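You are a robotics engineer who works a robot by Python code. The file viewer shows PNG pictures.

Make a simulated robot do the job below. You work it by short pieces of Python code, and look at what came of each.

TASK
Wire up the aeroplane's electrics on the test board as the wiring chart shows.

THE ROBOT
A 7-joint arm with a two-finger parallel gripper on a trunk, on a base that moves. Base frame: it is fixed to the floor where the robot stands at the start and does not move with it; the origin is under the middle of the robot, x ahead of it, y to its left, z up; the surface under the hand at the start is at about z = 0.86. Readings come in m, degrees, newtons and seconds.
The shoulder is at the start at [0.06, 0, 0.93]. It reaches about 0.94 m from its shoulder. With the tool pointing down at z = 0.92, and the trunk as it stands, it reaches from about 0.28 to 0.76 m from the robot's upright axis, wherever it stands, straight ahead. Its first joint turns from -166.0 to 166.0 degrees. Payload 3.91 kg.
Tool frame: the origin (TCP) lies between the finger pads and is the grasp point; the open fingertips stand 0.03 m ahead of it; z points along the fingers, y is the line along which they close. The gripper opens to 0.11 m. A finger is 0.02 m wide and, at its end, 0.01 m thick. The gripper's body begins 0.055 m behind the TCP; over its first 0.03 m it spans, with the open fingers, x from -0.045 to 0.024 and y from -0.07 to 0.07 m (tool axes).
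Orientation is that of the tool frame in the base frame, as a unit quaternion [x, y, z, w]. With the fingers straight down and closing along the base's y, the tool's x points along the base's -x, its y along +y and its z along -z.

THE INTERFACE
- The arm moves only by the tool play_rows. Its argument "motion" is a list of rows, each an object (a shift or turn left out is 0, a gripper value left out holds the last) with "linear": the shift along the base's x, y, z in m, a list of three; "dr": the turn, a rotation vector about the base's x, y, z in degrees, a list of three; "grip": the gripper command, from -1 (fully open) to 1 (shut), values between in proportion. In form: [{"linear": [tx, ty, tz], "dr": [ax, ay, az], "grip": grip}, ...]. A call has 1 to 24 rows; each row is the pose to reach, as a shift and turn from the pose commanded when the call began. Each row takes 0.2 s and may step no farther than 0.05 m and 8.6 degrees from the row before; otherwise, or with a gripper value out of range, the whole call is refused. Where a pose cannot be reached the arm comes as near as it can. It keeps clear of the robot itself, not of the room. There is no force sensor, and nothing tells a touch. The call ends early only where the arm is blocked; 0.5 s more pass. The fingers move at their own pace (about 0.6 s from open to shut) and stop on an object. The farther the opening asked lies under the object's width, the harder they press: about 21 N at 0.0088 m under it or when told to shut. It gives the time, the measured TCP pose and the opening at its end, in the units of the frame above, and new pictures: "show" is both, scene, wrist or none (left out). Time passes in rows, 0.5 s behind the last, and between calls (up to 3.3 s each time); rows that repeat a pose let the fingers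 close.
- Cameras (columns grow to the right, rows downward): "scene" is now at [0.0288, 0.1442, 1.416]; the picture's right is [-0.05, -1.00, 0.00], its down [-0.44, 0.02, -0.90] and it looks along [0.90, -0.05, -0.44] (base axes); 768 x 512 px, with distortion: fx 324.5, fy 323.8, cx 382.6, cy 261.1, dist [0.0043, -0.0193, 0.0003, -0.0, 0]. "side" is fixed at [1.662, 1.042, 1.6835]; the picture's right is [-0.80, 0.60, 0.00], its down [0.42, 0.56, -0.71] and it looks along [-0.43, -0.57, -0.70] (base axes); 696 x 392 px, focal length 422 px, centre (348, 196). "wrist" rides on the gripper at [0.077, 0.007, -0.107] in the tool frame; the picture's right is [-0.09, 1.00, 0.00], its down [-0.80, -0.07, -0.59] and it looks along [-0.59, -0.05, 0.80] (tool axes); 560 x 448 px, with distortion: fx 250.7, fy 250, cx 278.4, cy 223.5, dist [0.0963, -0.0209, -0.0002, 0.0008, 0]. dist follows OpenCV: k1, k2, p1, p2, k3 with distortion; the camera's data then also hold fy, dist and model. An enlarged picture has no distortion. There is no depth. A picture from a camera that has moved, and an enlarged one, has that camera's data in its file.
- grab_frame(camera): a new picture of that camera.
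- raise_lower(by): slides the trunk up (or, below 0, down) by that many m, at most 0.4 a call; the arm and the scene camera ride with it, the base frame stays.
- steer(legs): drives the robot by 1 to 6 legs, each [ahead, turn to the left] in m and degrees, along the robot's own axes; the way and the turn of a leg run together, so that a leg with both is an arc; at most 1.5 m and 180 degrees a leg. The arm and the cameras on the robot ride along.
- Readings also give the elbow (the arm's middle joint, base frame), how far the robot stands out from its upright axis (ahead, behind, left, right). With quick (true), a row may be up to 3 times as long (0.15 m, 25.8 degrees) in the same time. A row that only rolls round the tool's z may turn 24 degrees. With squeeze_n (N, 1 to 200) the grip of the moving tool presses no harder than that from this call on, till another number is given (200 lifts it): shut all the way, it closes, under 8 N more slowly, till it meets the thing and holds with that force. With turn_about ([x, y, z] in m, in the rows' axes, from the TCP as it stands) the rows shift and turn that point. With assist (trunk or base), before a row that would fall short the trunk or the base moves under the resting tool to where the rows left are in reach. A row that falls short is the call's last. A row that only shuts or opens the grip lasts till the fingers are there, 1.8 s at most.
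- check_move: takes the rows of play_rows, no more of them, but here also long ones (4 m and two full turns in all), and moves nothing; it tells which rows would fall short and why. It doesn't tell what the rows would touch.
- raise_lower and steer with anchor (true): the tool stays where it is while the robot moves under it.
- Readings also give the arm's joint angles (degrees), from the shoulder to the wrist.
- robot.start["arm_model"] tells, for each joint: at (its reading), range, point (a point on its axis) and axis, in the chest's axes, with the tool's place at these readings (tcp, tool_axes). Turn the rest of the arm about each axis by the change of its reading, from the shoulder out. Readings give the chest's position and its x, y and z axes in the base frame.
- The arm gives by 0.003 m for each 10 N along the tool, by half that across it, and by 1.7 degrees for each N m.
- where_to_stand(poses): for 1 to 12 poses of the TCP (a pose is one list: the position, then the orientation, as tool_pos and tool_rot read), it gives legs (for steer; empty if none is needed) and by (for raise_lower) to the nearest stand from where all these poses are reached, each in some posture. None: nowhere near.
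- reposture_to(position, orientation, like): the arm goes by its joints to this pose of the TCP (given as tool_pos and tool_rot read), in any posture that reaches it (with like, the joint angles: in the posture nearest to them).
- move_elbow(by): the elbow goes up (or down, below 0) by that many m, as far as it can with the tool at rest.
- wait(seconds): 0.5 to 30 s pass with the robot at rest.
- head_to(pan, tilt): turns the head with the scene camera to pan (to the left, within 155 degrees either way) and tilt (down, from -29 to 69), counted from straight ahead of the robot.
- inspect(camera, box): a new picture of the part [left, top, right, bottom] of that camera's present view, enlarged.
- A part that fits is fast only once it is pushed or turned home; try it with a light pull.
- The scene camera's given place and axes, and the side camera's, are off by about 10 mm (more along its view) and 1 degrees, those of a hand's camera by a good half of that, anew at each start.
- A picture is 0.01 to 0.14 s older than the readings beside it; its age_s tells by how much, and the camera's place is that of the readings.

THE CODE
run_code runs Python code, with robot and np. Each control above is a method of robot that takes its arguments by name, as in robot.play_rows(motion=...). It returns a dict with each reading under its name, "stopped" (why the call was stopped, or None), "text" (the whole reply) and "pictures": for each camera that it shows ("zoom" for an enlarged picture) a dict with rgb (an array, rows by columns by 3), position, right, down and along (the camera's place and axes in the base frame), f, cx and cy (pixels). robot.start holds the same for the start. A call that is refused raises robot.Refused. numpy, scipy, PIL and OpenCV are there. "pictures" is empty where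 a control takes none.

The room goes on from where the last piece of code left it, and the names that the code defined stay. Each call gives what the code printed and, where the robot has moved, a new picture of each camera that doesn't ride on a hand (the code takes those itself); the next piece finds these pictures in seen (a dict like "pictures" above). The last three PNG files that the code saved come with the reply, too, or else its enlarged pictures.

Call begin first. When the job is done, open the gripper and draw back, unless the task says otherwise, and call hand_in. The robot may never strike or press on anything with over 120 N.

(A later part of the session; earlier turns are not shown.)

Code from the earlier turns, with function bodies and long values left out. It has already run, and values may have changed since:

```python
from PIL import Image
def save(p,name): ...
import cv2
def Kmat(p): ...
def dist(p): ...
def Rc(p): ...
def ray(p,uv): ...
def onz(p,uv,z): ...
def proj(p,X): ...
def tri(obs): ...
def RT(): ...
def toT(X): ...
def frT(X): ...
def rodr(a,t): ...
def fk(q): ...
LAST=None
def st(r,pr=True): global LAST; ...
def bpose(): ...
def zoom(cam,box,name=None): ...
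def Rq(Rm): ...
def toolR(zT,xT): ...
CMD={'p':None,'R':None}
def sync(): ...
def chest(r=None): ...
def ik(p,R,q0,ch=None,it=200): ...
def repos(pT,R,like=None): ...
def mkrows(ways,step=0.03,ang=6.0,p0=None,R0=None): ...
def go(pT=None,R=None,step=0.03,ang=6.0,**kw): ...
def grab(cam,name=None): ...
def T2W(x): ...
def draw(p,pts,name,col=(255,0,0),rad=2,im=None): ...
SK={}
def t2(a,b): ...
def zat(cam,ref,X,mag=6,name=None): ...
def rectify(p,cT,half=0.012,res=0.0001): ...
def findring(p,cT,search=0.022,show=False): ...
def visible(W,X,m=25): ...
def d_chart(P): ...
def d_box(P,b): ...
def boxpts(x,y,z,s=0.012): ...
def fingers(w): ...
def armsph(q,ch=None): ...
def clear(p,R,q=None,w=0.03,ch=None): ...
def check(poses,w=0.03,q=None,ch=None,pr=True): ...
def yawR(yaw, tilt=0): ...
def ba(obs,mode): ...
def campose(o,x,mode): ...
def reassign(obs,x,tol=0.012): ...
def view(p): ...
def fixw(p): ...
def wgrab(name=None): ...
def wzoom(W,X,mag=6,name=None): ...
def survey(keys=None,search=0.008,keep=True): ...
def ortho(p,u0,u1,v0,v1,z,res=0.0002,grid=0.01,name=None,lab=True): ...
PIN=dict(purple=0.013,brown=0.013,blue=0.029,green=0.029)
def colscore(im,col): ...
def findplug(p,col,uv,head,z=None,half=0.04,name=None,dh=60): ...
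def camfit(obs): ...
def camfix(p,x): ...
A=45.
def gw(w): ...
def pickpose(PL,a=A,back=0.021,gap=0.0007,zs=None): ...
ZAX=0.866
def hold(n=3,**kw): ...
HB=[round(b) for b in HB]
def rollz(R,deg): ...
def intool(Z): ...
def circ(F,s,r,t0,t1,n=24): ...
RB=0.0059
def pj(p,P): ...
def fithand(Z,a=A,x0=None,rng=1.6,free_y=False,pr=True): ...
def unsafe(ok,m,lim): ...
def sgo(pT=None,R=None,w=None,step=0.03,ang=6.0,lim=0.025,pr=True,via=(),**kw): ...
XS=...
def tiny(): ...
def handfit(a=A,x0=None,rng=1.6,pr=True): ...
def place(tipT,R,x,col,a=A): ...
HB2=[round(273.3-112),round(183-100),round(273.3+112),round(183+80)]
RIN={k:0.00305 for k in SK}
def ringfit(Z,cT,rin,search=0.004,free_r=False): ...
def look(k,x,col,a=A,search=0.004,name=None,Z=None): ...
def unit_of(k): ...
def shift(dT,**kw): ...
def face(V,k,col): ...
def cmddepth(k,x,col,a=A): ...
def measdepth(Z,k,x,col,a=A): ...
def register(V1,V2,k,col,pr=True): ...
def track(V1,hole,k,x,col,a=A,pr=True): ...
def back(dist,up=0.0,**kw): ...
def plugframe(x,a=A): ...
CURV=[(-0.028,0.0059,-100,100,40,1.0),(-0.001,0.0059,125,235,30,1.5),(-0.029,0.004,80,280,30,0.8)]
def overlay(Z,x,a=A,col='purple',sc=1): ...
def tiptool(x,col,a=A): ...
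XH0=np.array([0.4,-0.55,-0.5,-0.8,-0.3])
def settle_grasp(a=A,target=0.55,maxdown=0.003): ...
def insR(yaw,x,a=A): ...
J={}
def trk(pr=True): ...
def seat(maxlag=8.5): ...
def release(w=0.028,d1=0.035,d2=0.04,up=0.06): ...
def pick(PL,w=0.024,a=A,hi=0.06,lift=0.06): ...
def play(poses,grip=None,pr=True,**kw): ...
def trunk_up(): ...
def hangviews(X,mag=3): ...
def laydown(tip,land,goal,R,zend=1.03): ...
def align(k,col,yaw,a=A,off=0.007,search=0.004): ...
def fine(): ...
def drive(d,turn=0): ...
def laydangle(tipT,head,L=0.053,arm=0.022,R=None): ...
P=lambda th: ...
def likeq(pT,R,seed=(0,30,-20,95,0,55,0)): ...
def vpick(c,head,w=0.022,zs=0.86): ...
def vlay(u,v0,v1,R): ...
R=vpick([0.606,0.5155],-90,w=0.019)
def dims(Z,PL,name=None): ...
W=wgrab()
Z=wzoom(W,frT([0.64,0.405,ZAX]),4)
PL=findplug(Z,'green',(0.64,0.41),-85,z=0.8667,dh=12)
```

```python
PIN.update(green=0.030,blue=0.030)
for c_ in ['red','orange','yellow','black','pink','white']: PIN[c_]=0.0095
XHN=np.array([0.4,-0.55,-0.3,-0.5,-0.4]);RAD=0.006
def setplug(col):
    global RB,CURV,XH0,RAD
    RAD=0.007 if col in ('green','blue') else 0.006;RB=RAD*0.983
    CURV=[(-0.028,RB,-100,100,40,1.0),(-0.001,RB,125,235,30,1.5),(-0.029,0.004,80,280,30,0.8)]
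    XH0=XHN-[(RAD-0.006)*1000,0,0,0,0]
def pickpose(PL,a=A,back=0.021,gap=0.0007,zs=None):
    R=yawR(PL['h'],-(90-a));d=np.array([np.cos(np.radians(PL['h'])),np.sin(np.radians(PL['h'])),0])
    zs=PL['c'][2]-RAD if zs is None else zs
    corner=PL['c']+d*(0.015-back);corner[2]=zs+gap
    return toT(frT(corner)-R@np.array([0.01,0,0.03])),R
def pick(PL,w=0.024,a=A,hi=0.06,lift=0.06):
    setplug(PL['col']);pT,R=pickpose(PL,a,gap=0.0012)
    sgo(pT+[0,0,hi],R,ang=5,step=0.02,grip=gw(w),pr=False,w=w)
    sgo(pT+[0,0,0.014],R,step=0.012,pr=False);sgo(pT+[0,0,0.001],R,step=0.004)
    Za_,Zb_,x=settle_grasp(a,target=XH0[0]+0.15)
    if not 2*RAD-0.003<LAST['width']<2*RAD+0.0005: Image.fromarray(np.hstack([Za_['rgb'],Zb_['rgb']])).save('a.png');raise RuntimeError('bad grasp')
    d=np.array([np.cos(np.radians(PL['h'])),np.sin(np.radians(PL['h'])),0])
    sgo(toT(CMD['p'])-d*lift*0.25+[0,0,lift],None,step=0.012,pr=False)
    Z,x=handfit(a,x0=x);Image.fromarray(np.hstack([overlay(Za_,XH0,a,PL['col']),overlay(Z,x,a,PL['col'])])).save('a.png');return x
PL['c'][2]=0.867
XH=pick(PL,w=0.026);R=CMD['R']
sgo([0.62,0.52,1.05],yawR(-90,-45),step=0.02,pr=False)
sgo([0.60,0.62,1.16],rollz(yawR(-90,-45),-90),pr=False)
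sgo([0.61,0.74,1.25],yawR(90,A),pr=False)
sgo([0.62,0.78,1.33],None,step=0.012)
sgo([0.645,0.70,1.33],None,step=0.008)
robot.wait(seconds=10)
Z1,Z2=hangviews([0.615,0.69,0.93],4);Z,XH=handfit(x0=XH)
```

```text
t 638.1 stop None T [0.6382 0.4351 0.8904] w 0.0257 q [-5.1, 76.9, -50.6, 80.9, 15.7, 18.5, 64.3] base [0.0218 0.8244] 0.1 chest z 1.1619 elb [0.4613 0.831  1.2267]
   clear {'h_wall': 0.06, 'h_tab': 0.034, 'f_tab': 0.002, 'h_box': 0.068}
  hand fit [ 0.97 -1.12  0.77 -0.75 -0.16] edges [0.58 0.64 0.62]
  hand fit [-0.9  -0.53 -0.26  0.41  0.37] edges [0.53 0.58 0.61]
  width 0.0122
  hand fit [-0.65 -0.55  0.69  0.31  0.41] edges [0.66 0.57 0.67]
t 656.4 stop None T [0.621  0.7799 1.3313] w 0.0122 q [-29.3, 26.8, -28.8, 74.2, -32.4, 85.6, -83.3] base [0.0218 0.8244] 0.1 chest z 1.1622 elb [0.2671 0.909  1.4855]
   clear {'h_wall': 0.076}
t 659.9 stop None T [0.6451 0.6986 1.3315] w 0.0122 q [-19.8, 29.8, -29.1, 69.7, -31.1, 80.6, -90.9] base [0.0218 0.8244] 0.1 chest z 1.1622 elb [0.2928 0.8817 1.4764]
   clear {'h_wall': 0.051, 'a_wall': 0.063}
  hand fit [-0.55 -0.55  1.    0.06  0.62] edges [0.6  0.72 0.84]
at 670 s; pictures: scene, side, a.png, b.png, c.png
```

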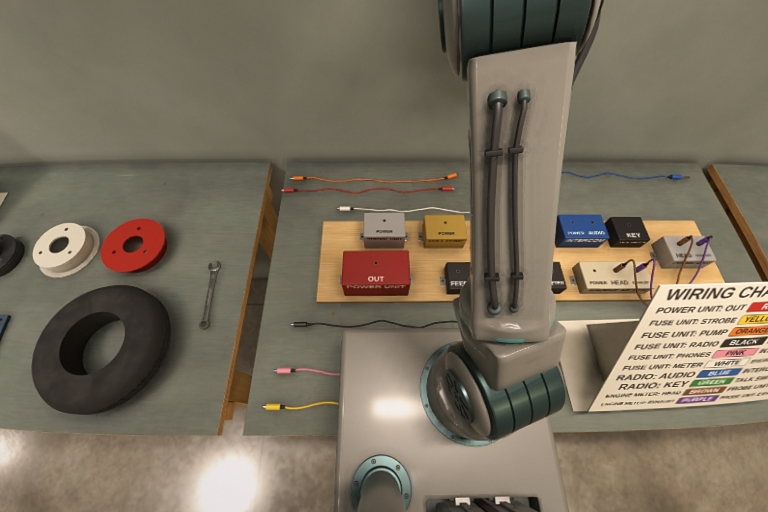

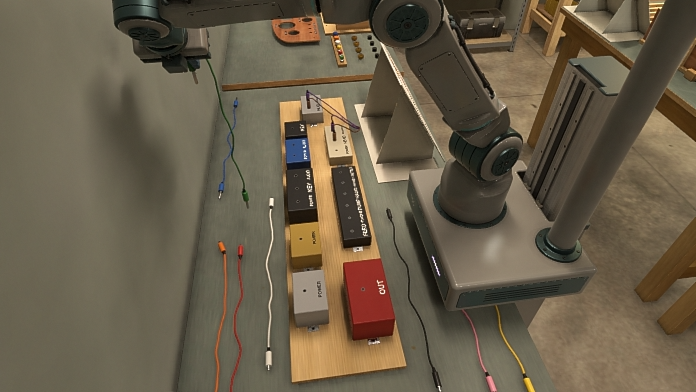

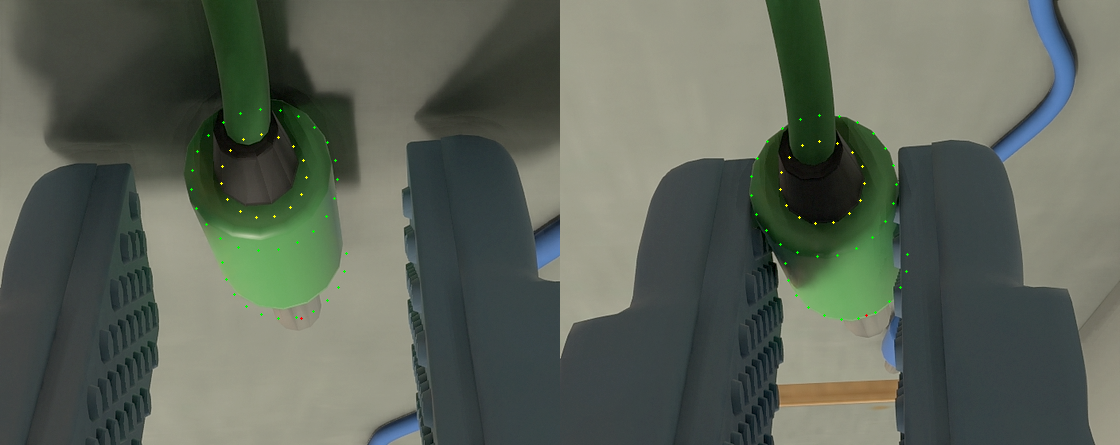

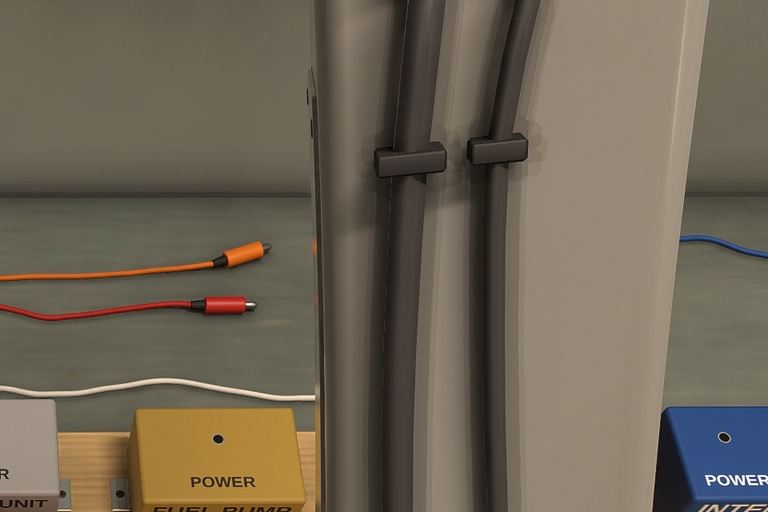

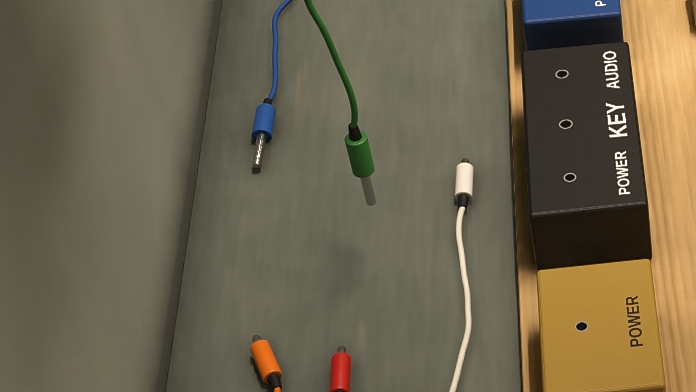

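```python
tip=toT(onz(Z2,(371,205),0.915));print(tip)
RI=insR(90,XH);off=tip-toT(CMD['p']);p1=np.array([0.622,0.61,0.866])-off
sgo(p1+[0,0,0.03],RI,step=0.006,pr=False);robot.wait(seconds=8)
sgo(p1+[0,-0.17,-0.11],RI,step=0.008,via=[(p1+a,RI) for a in ([0,-0.004,-0.010],[0,-0.08,-0.04])])
sgo([0.48,0.375,1.05],RI,step=0.012,via=[([0.58,0.41,1.11],RI)])
W=wgrab('c.png')
def align(k,col,yaw,a=A,off=0.007,search=0.004):
    Z,x=handfit(a);R=insR(yaw,x,a);hv=np.array([np.cos(np.radians(yaw)),np.sin(np.radians(yaw)),0]);sy=RT().T@R[:,1]*(0.0015 if PIN[col]>0.02 else 0.0008)
    sgo(place(SK[k]-hv*off+sy+[0,0,0.03],R,x,col,a),R,step=0.012,pr=False)
    sgo(place(SK[k]-hv*off+sy+[0,0,0.009],R,x,col,a),R,step=0.006);hold(2,pr=False)
    Z,x=handfit(a,x0=x);d,tp,im,Z=look(k,x,col,a,search,Z=Z);V1=fixw(zoom('wrist',HB2))
    J.clear();J.update(k=k,col=col,a=a,x=x,V1=V1,hole=d['c'],yaw=yaw)
    Image.fromarray(np.hstack([im,V1['rgb']])).save('a.png')
    if d['score']<0.3: print('  hole not seen well');return False
    e=d['c']-tp;shift([e[0],e[1],e[2]+0.003],step=0.004);hold(2,pr=False)
    return fine()
ok=align('tKEY','green',90)
Image.fromarray(overlay(fixw(zoom('wrist',HB)),J['x'],A,'green',sc=2)[100:800,250:900]).save('b.png')
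```

```text
[0.6033 0.6849 0.915 ]
t 698.9 stop None T [0.6627 0.4557 1.1707] w 0.0122 q [5.9, 45.3, -28.1, 70.1, -26.5, 52.1, -99.5] base [0.0218 0.8244] 0.1 chest z 1.1626 elb [0.3759 0.7776 1.4073]
   clear {'h_wall': 0.032, 'a_wall': 0.045}
t 704.4 stop None T [0.4787 0.3727 1.0506] w 0.0122 q [7.4, 43.8, -41.4, 105.5, -36.4, 14.9, -89.5] base [0.0218 0.8244] 0.1 chest z 1.164 elb [0.3626 0.7646 1.418 ]
   clear {}
  hand fit [-0.55 -0.56  0.78  0.16  0.62] edges [0.65 0.59 0.87]
t 707.4 stop None T [0.4718 0.3594 0.9852] w 0.0122 q [7.8, 53.6, -43.5, 105.1, -35.8, 6.8, -84.5] base [0.0218 0.8244] 0.1 chest z 1.164 elb [0.4042 0.755  1.3697]
   clear {'f_box': 0.044}
  hand fit [-0.69 -0.42  0.64 -0.13  1.18] edges [0.57 0.74 0.88]
  hole-SK [ 0.87 -0.47  0.  ] hole-tip [ 3.5   7.44 -9.1 ] score 0.84 r 3.65
  cmd depth -3.06 meas -4.23 tracked hole-tip [ 0.07 -0.03 -3.79] q 0.82
at 711 s; pictures: scene, side, c.png, a.png, b.png
```

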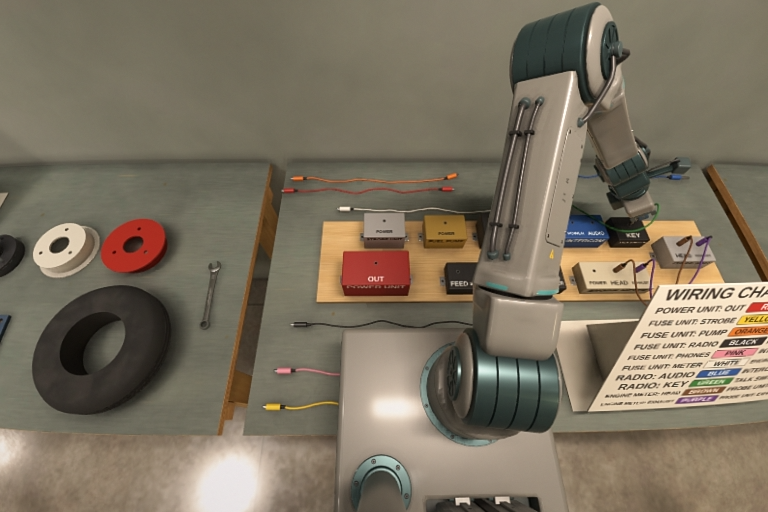

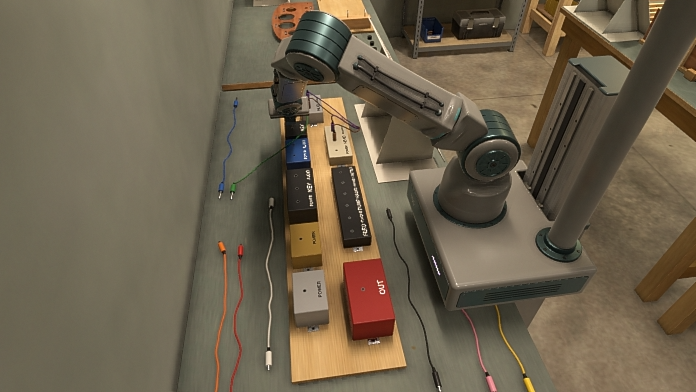

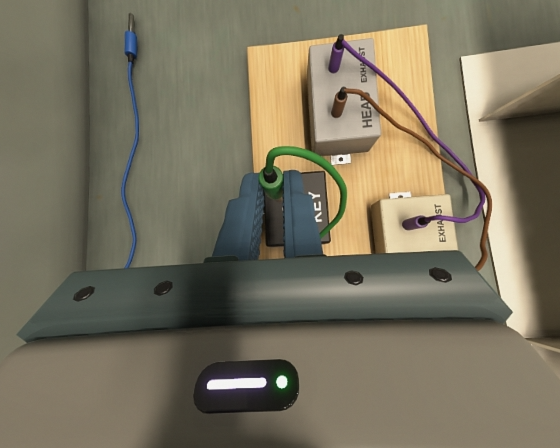

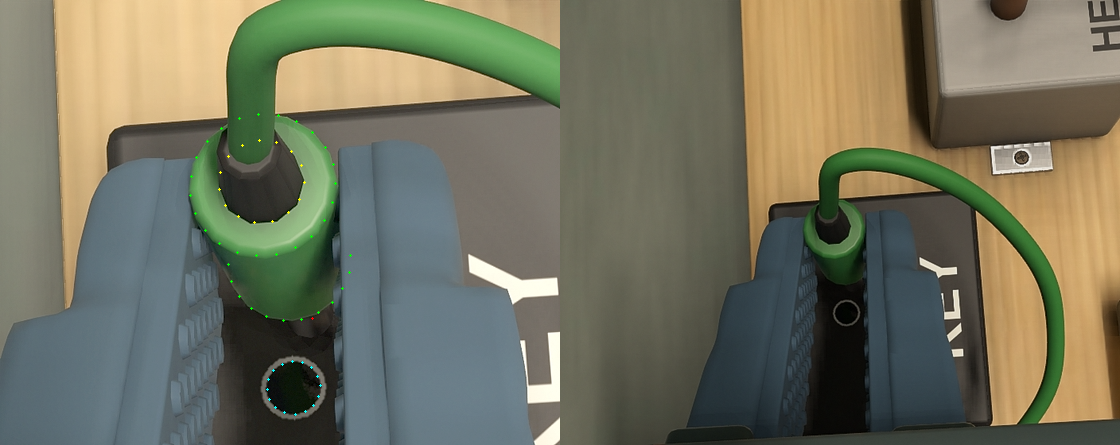

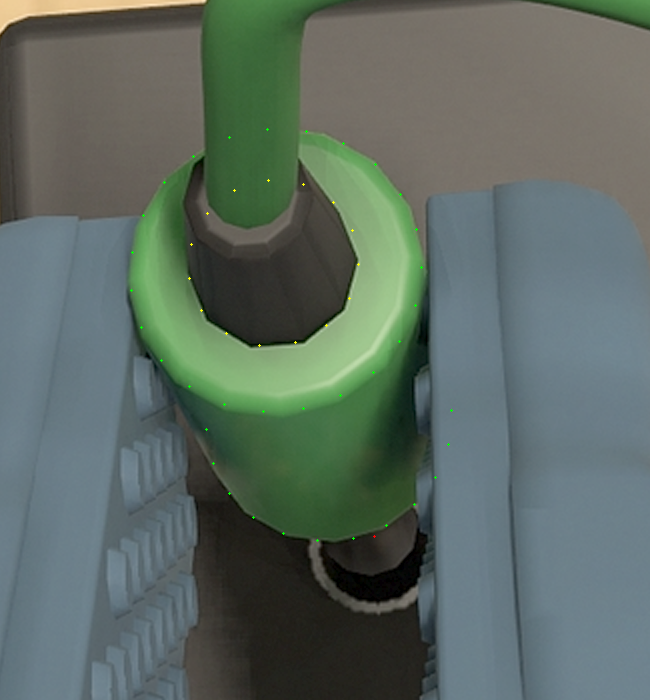

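```python
ok=seat(maxlag=9)
```

```text
cmd/tracked/meas: -1.1/-1.5/-1.5 0.9/0.1/0.4 2.9/2.8/2.5 4.9/4.5/4.6 8.4/7.1/6.9 11.9/10.5/10.4 15.4/14.0/14.1 18.9/17.2/17.0 22.4/18.2/18.6 25.9/19.5/20.0 27.2/22.1/22.3 28.5/22.5/24.0 29.8/23.5/24.3 31.1/25.0/27.3 32.4/25.8/27.3 33.7/26.8/28.9 35.0/27.5/29.1 36.3/28.6/30.3 37.6/28.5/30.0
  end: off [ 0.07 -0.45 28.53] q 0.8 hand change [-0.01  0.    0.03  0.1  -0.  ] still 1
  light pull of 2 mm: plug moved 0.66 mm
  NOT SEATED
at 729 s; pictures: scene, side, b.png
```

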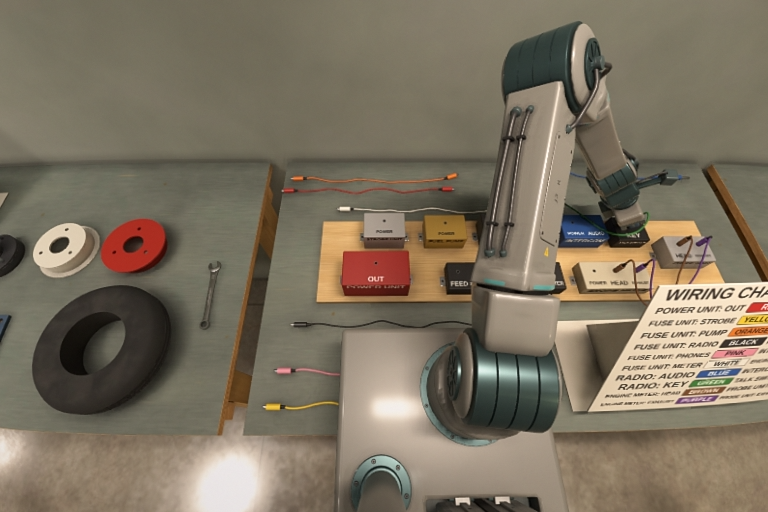

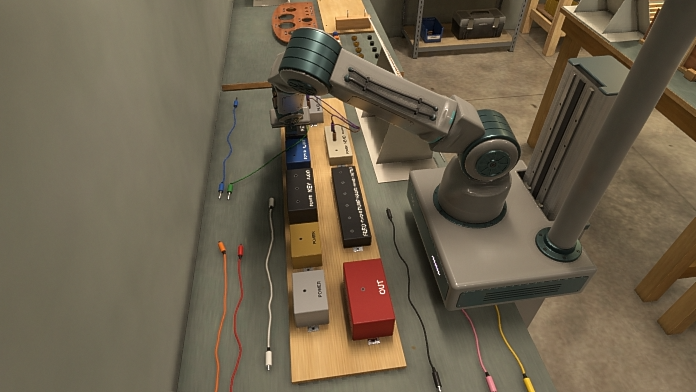

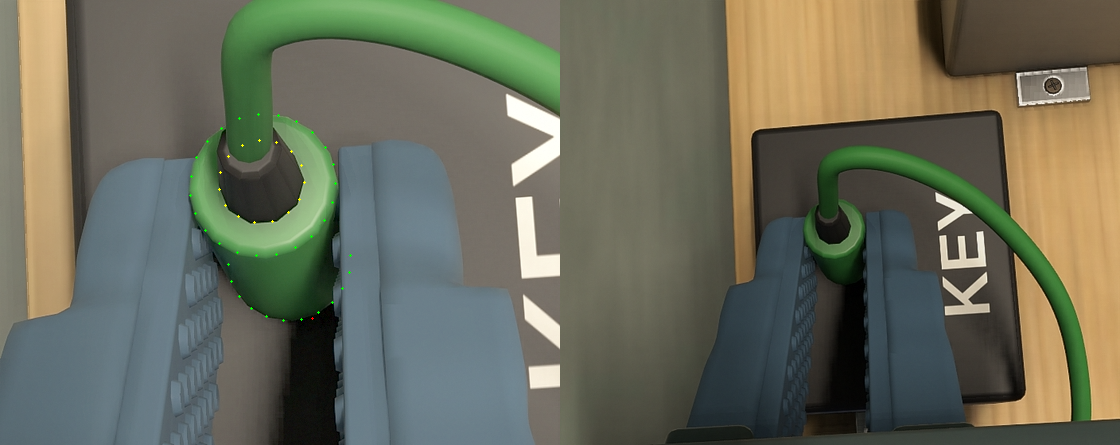

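```python
def vshot(): return fixw(zoom('wrist',HB2))
def advance(Va,Vb):
    k,col,x,a=J['k'],J['col'],J['x'],J['a'];s,q=register(Va,Vb,k,col);t=tiptool(x,col,a)
    ta=toT(Va['tool'][0]+Va['tool'][1]@t);tb=toT(Vb['tool'][0]+Vb['tool'][1]@t);return (s[2]-(tb[2]-ta[2]))*1000,q
def confirm(push=(5,7,8.5,10),pull=2.0):
    k,col,x,a=J['k'],J['col'],J['x'],J['a'];Va=vshot();md=np.mean([measdepth(Va,k,x,col,a)]);out=[];c0=cmddepth(k,x,col,a)
    for p in push:
        shift([0,0,(cmddepth(k,x,col,a)-md-p)/1000],step=0.0012);Vb=vshot();adv,q=advance(Va,Vb);out.append('lag %.1f: adv %.2f meas %.1f'%(p,adv,measdepth(Vb,k,x,col,a)))
    Z,x2=handfit(a,x0=x,pr=False)
    shift([0,0,(cmddepth(k,x,col,a)-md-adv)/1000],step=0.002);Vc=vshot();shift([0,0,pull/1000],step=0.001);Vd=vshot();back_,q=advance(Vc,Vd);shift([0,0,-pull/1000],step=0.001)
    print('  ',' | '.join(out),'| pull moved %.2f'%-back_,'hand change',np.round(x2-x,2))
confirm();tiny()
```

```text
lag 5.0: adv -0.03 meas 29.7 | lag 7.0: adv 0.25 meas 31.0 | lag 8.5: adv 0.81 meas 30.3 | lag 10.0: adv 0.81 meas 30.8 | pull moved -0.00 hand change [-0.03  0.    0.01 -0.14 -0.04]
at 734 s; pictures: scene, side, t.png
```

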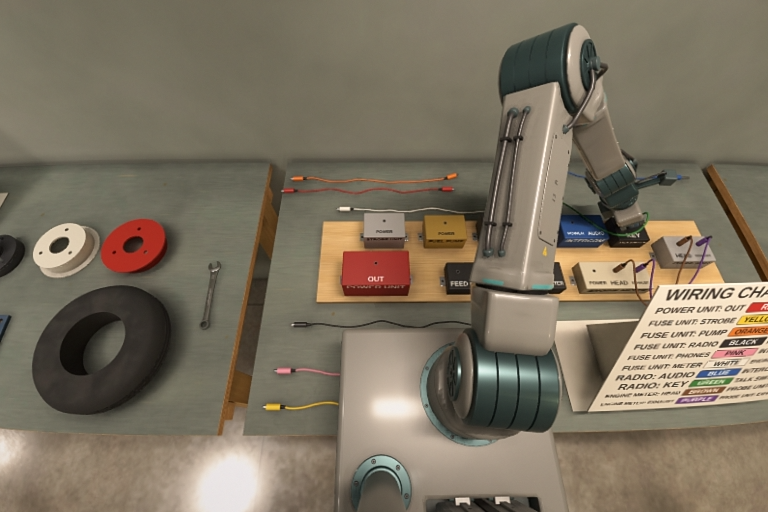

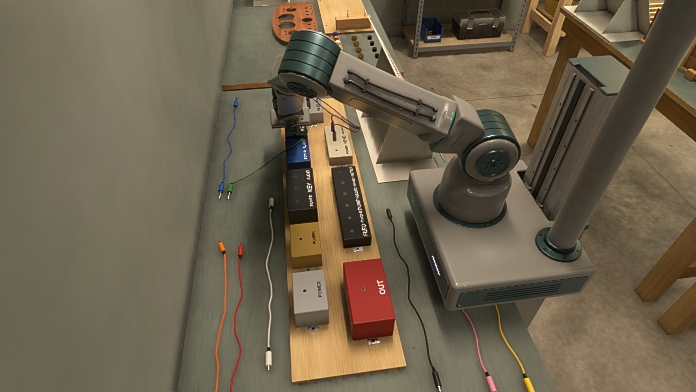

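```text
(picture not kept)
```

```python
confirm(push=(8,10,11))
release(w=0.03)
sgo([0.56,0.55,1.10],yawR(80,30))
S=camfix(grab('scene'),XS);zat('scene',S,frT(SK['tKEY']+[0,0,0.015]),6,'b.png')
W=wgrab('c.png');Z=wzoom(W,frT([0.645,0.55,0.867]),2.5)
setplug('green');PL=findplug(Z,'green',(0.645,0.55),75,z=0.867,dh=40,half=0.06,name='a.png')
```

```text
lag 8.0: adv 0.02 meas 30.9 | lag 10.0: adv 0.04 meas 30.4 | lag 11.0: adv 0.07 meas 31.5 | pull moved 0.10 hand change [-0.04 -0.01  0.01 -0.25 -0.08]
t 742.1 stop None T [0.4748 0.4208 1.0615] w 0.0305 q [-2.4, 41.3, -47.3, 112.1, -34.2, 14.6, -88.6] base [0.0218 0.8244] 0.1 chest z 1.1637 elb [0.3545 0.8101 1.4326]
   clear {}
t 743.6 stop None T [0.56   0.5497 1.1009] w 0.0305 q [-2.5, 34.0, -30.1, 98.5, -18.3, 46.0, -89.9] base [0.0218 0.8245] 0.1 chest z 1.1637 elb [0.3243 0.8178 1.4582]
   clear {}
  plug green 0.5947 0.5008 head 29.3 fit 0.25
at 744 s; pictures: scene, side, b.png, c.png, a.png
```

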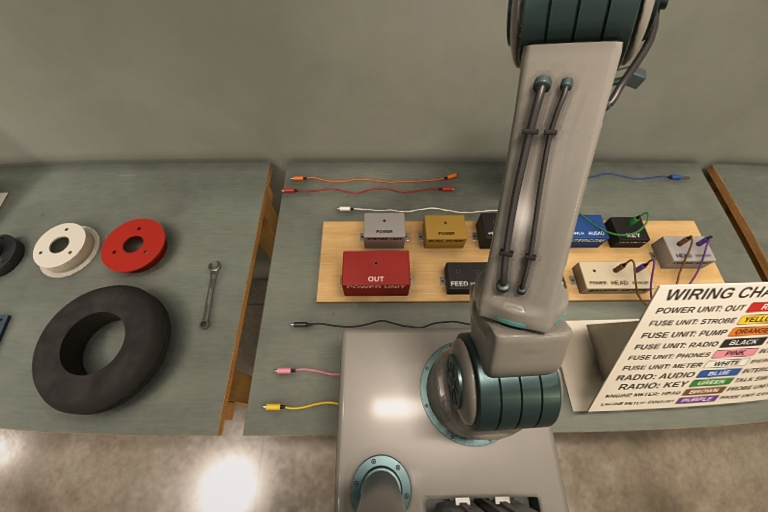

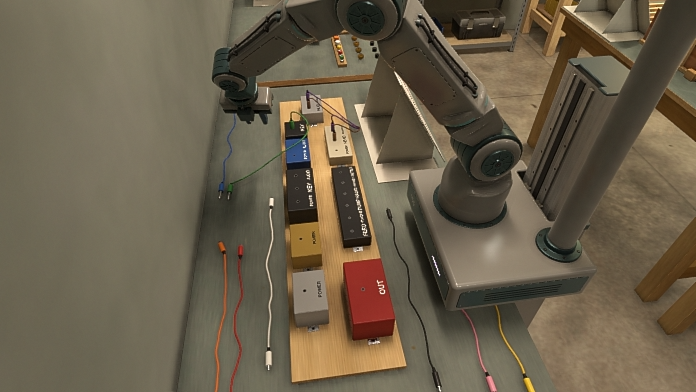

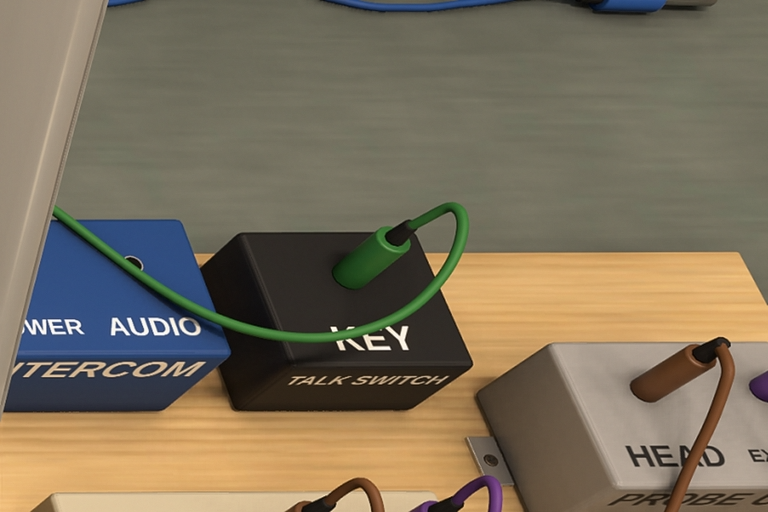

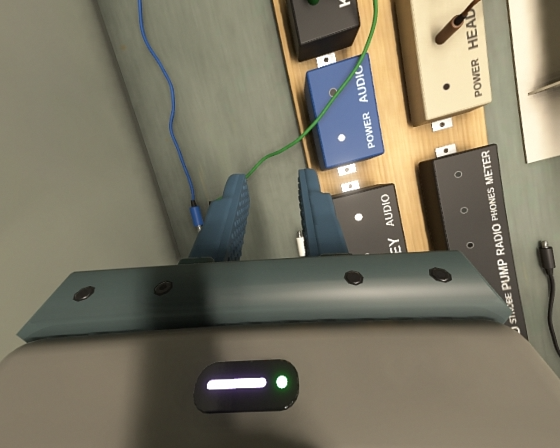

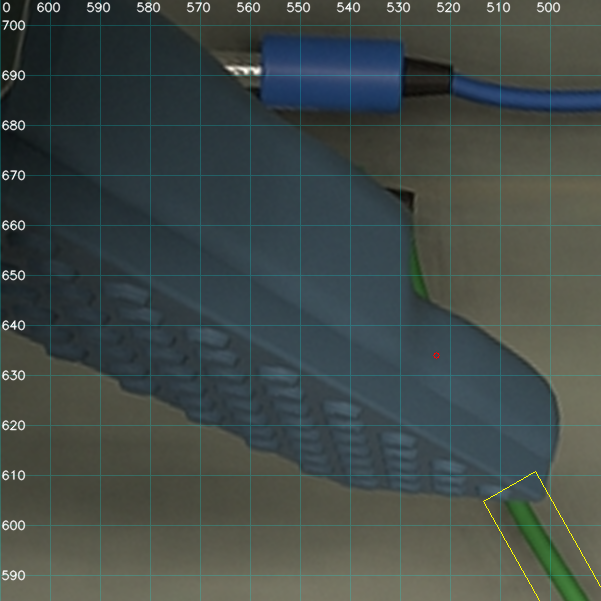

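```python
sgo([0.61,0.56,1.08],yawR(0,0),grip=-1,pr=False)
sgo([0.64,0.50,1.02],yawR(-90,0))
W=wgrab('b.png');Z=wzoom(W,frT([0.65,0.54,0.867]),2.2)
ortho(Z,0.58,0.72,0.46,0.63,0.866,0.0002,name='a.png');
PL=findplug(Z,'green',(0.665,0.555),85,z=0.867,dh=40,half=0.035)
PB=findplug(Z,'blue',(0.69,0.545),90,z=0.867,dh=20,half=0.035)
```

```text
t 752.5 stop None T [0.6404 0.4986 1.0198] w 0.1098 q [7.7, 59.7, -45.4, 68.7, 42.2, 67.6, 36.3] base [0.0218 0.8244] 0.1 chest z 1.1636 elb [0.4197 0.7526 1.3317]
   clear {'h_wall': 0.056, 'a_wall': 0.071}
  plug green 0.6654 0.5512 head 86.3 fit 0.74
  plug blue 0.6903 0.5434 head 87.6 fit 0.79
at 752 s; pictures: scene, side, b.png, a.png
```

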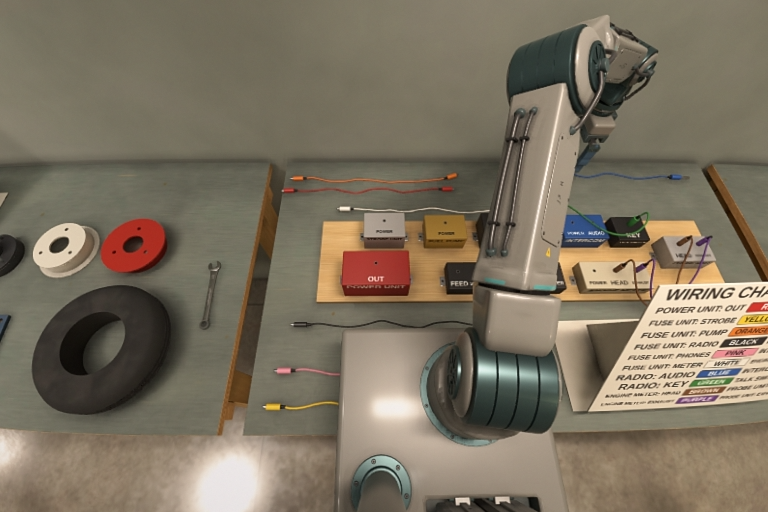

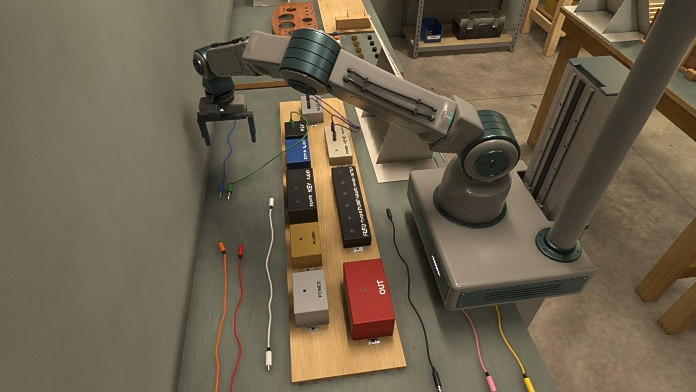

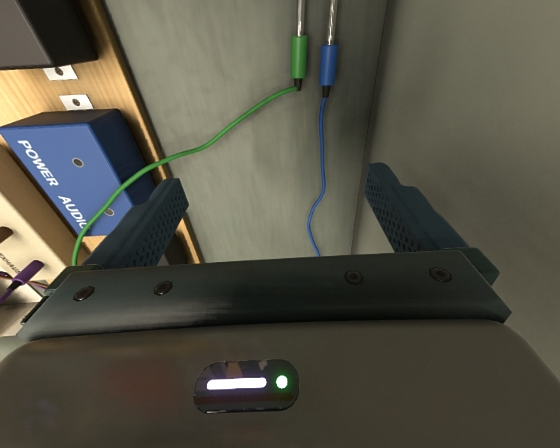

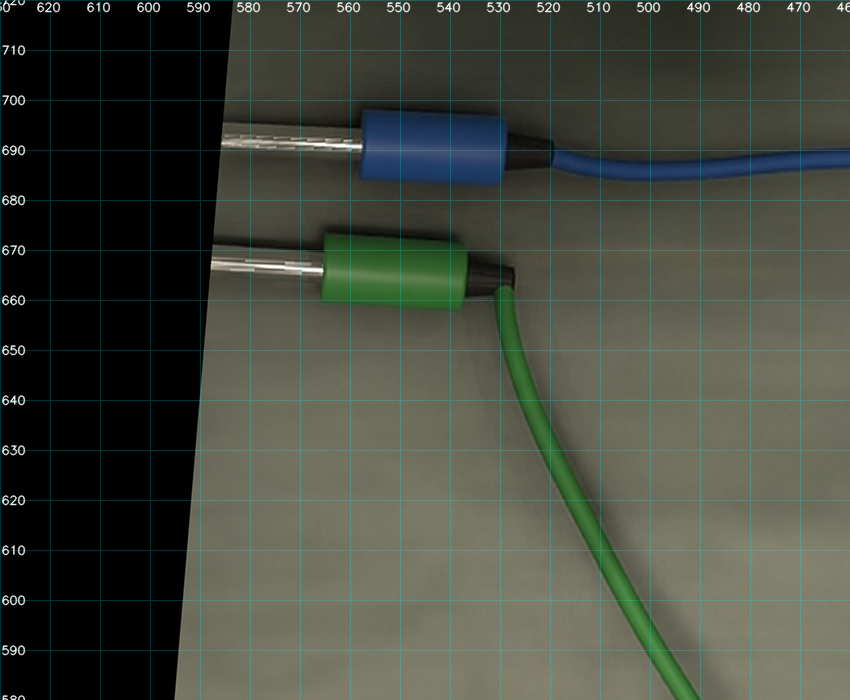

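```python
Rv=yawR(PL['h']-180,0);d=np.array([np.cos(np.radians(PL['h'])),np.sin(np.radians(PL['h'])),0]);p=PL['c']+d*0.028;p[2]=0.892
sgo(p+[0,0,0.05],Rv,grip=gw(0.012),pr=False);sgo(p+[0,0,0.014],Rv,step=0.01,pr=False)
i1=zoom('wrist',HB2)['rgb']
sgo(p,Rv,step=0.004,pr=False);hold(4,grip=1)
sgo(p+[0,0,0.006],Rv,step=0.004,pr=False);sgo(p+[-0.033,0.048,0.006],yawR(-92,0),step=0.008,pr=False);sgo(p+[-0.033,0.048,0.0005],None,step=0.004,pr=False)
hold(3,grip=gw(0.02),pr=False);sgo(toT(CMD['p'])+[0,0,0.03],None,step=0.01,pr=False)
sgo([0.63,0.56,1.02],yawR(-90,0),grip=gw(0.06))
W=wgrab('b.png');Z=wzoom(W,frT([0.635,0.60,0.867]),2.5)
PL=findplug(Z,'green',(0.635,0.60),88,z=0.867,dh=40,half=0.04)
Image.fromarray(np.hstack([i1[:400],PL['im'][:400]])).save('a.png')
```

```text
t 758.5 stop None T [0.6664 0.5778 0.8922] w 0.0051 q [1.1, 69.1, -41.0, 71.9, 47.5, 56.0, 44.0] base [0.0218 0.8244] 0.1 chest z 1.1611 elb [0.4501 0.7938 1.2694]
t 766.1 stop None T [0.6306 0.5581 1.0211] w 0.0601 q [-0.8, 55.0, -46.4, 80.0, 42.1, 62.6, 37.3] base [0.0218 0.8245] 0.1 chest z 1.1634 elb [0.4108 0.8023 1.3622]
   clear {'h_wall': 0.066}
  plug green 0.6325 0.6001 head 87.6 fit 0.73
at 766 s; pictures: scene, side, b.png, a.png
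```

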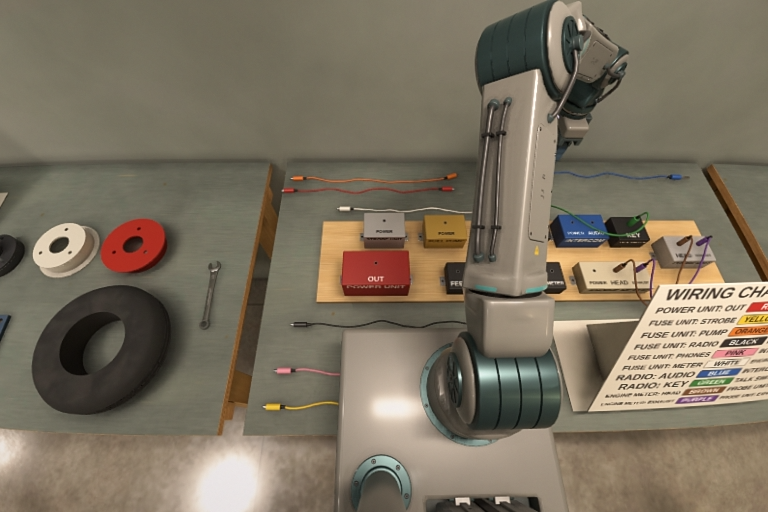

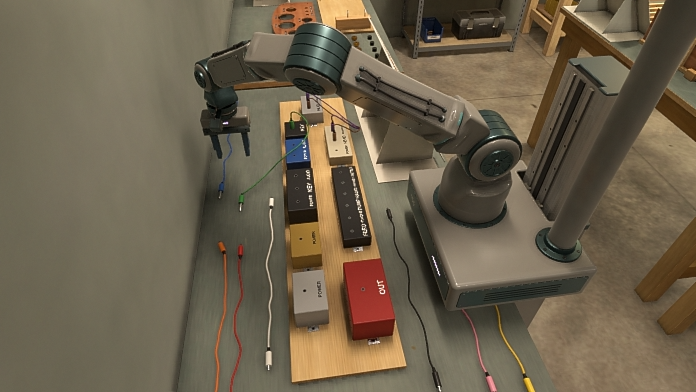

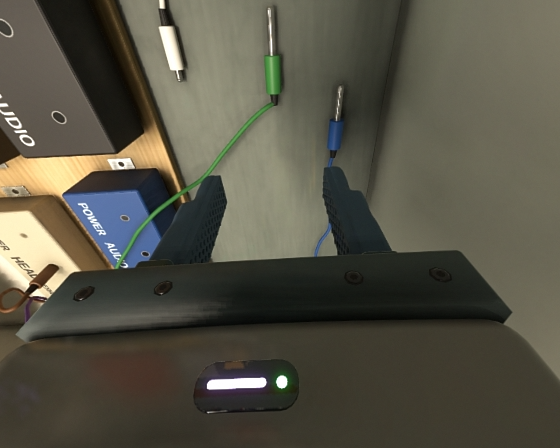

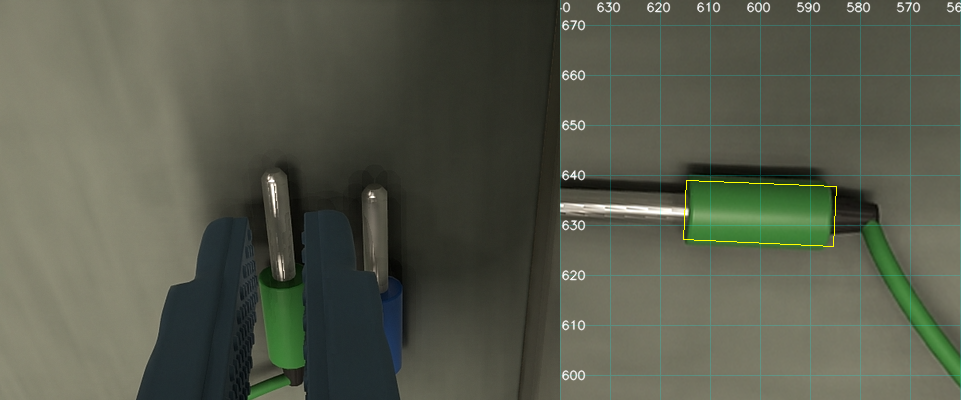

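```python
PL['c'][0]+=0.0003
sgo([0.61,0.57,1.04],yawR(0,0),grip=gw(0.026),pr=False)
sgo([0.62,0.58,1.0],yawR(88,-20),pr=False)
XH=pick(PL,w=0.026);i0=np.array(Image.open('a.png'))
sgo([0.56,0.56,1.06],yawR(90,0),ang=5,pr=False)
sgo([0.46,0.58,1.10],yawR(90,A),ang=5,pr=False)
sgo([0.40,0.60,1.07],None,step=0.015,pr=False)
sgo([0.405,0.61,1.02],None,step=0.012,pr=False)
sgo([0.47,0.645,1.03],None,step=0.012)
W=wgrab('c.png')
for k_ in ['rKEY','rAUDIO','iAUDIO','tKEY']: RIN[k_]=0.0036
ok=align('rKEY','green',90)
Image.fromarray(overlay(fixw(zoom('wrist',HB)),J['x'],A,'green',sc=2)[100:800,250:900]).save('b.png')
```

```text
t 779.6 stop None T [0.6315 0.5783 0.8907] w 0.026 q [40.5, 73.9, 10.2, 56.7, 27.2, 78.0, -135.6] base [0.0218 0.8244] 0.1 chest z 1.1624 elb [0.3756 0.5861 1.2304]
   clear {'h_wall': 0.065, 'h_tab': 0.034, 'f_tab': 0.002, 'h_box': 0.066, 'a_chart': 0.042}
  hand fit [ 1.26  0.26  1.73 -0.33  0.11] edges [0.61 0.63 0.61]
  hand fit [-1.17 -0.59  1.91 -0.28 -0.13] edges [0.59 0.61 0.52]
  width 0.0121
  hand fit [-1.08 -0.6   2.22 -0.46 -0.02] edges [0.68 0.63 0.61]
t 794.1 stop None T [0.4696 0.6447 1.0301] w 0.0121 q [-30.5, 34.7, -42.4, 128.2, -50.0, 29.6, -50.4] base [0.0218 0.8244] 0.1 chest z 1.159 elb [0.3025 0.9258 1.4514]
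   clear {'f_box': 0.074}
  hand fit [-1.21 -0.51  1.25 -0.87 -0.  ] edges [0.55 0.61 0.88]
t 796.4 stop None T [0.4738 0.6552 0.9996] w 0.0121 q [-31.4, 40.1, -41.2, 127.7, -49.8, 27.0, -46.0] base [0.0218 0.8244] 0.1 chest z 1.159 elb [0.3264 0.9409 1.4316]
   clear {'f_box': 0.045}
  hand fit [-0.96 -0.52  2.2  -1.17  0.23] edges [0.59 0.65 0.88]
  hole-SK [ 0.04 -0.04  0.  ] hole-tip [ 2.05  7.38 -8.14] score 0.83 r 3.67
  cmd depth -2.92 meas -3.44 tracked hole-tip [ 0.13  0.4  -3.07] q 0.88
at 798 s; pictures: scene, side, c.png, a.png, b.png
```

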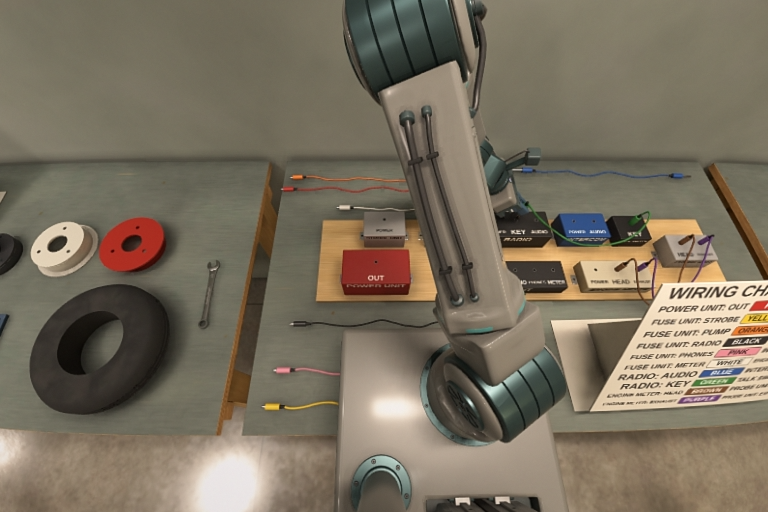

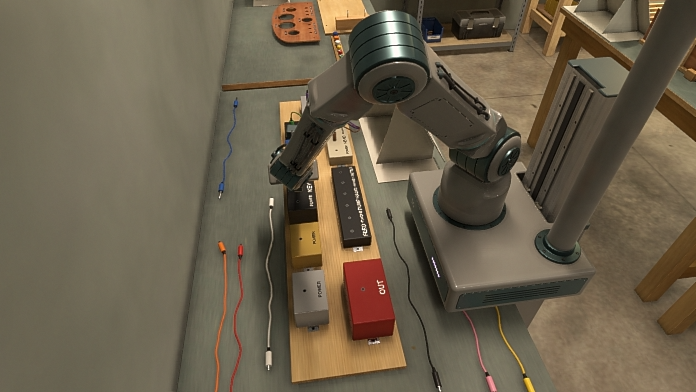

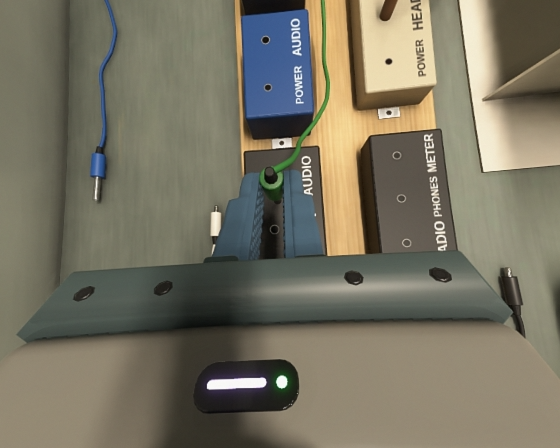

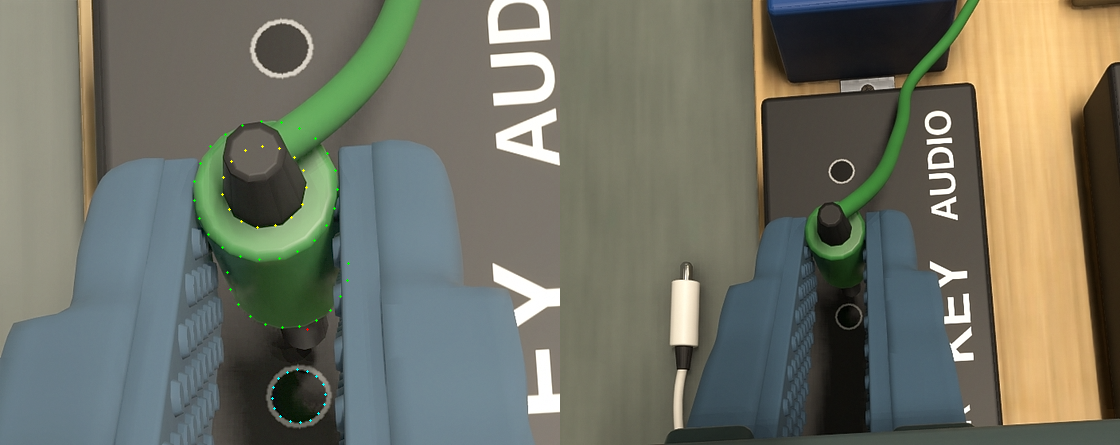

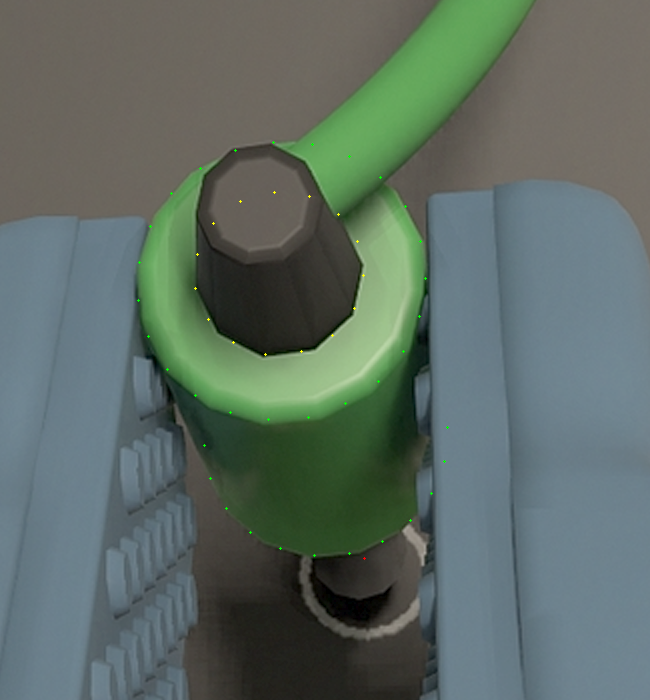

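```python
def seat(maxlag=10.5):
    k,col,a,x0=J['k'],J['col'],J['a'],J['x'];L=PIN[col]*1000;hist=[];still=0;Va=vshot();e,q=trk(False);dep=e[2]*1000;moved=False
    for i in range(45):
        cd=cmddepth(k,x0,col,a);stp=2.0 if (dep<4 or dep>L-8) else 3.0
        if cd-dep>5: stp=1.3
        shift([0,0,-stp/1000],step=0.0012);Z,x=handfit(a,x0=x0,pr=False);Vb=vshot();adv,q=advance(Va,Vb);Va=Vb;md=measdepth(Z,k,x0,col,a);cd=cmddepth(k,x0,col,a)
        nd=0.6*(dep+adv)+0.4*md if q>0.45 else md
        if q<=0.45: adv=nd-dep
        hist.append('%.1f/%.1f(%+.1f)'%(cd,nd,adv));still=still+1 if adv<0.2 else 0;dep=nd
        moved=abs(x[0]-x0[0])>1.0 or abs(x[3]-x0[3])>3.5
        if moved or (cd-dep>3.5 and dep<2.5) or cd-dep>maxlag or (still>=2 and dep>L-1.8 and cd-dep>8) or dep>L+4.5: break
    print('  cmd/depth(advance):',' '.join(hist));print('  end: depth %.1f of %.1f'%(dep,L),'q',round(q,2),'hand change',np.round(x-x0,2),'still',still)
    im1=overlay(Z,x0,a,col);shift([0,0,(cd-dep)/1000],step=0.002);J['dep']=dep
    ok=(not moved) and still>=1 and L-1.8<dep<L+4.5
    if ok:
        Va=vshot();shift([0,0,0.002],step=0.001);adv,q=advance(Va,vshot());print('  light pull of 2 mm: plug moved %.2f mm'%-adv);shift([0,0,-0.002],step=0.001)
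        ok=abs(adv)<0.45
    Image.fromarray(np.hstack([im1,zoom('wrist',HB2)['rgb']])).save('b.png');print('  seated' if ok else '  NOT SEATED');return ok
ok=seat()
if ok:
    release(w=0.03);W=wgrab('a.png')
```

```text
cmd/depth(advance): -0.9/-0.7(+2.4) 1.1/1.3(+1.7) 3.1/2.9(+1.5) 5.1/4.9(+2.2) 8.1/7.8(+3.2) 11.1/9.8(+2.2) 14.1/11.4(+1.5) 17.1/15.3(+3.8) 20.1/17.3(+1.8) 23.1/19.3(+1.6) 26.1/22.2(+3.0) 28.1/24.2(+2.1) 30.1/26.2(+1.9) 32.1/28.3(+2.0) 34.1/29.9(+1.6) 36.1/29.7(-0.0) 37.4/29.8(-0.0) 38.7/30.0(+0.1)
  end: depth 30.0 of 30.0 q 0.94 hand change [ 0.01  0.06  0.28 -0.51  0.14] still 3
  light pull of 2 mm: plug moved -0.01 mm
  seated
t 817.5 stop None T [0.4778 0.7169 1.0753] w 0.0295 q [-38.5, 26.8, -38.9, 126.3, -44.0, 43.7, -52.2] base [0.0218 0.8245] 0.1 chest z 1.1588 elb [0.2537 0.9288 1.4844]
   clear {}
at 817 s; pictures: scene, side, b.png, a.png
```

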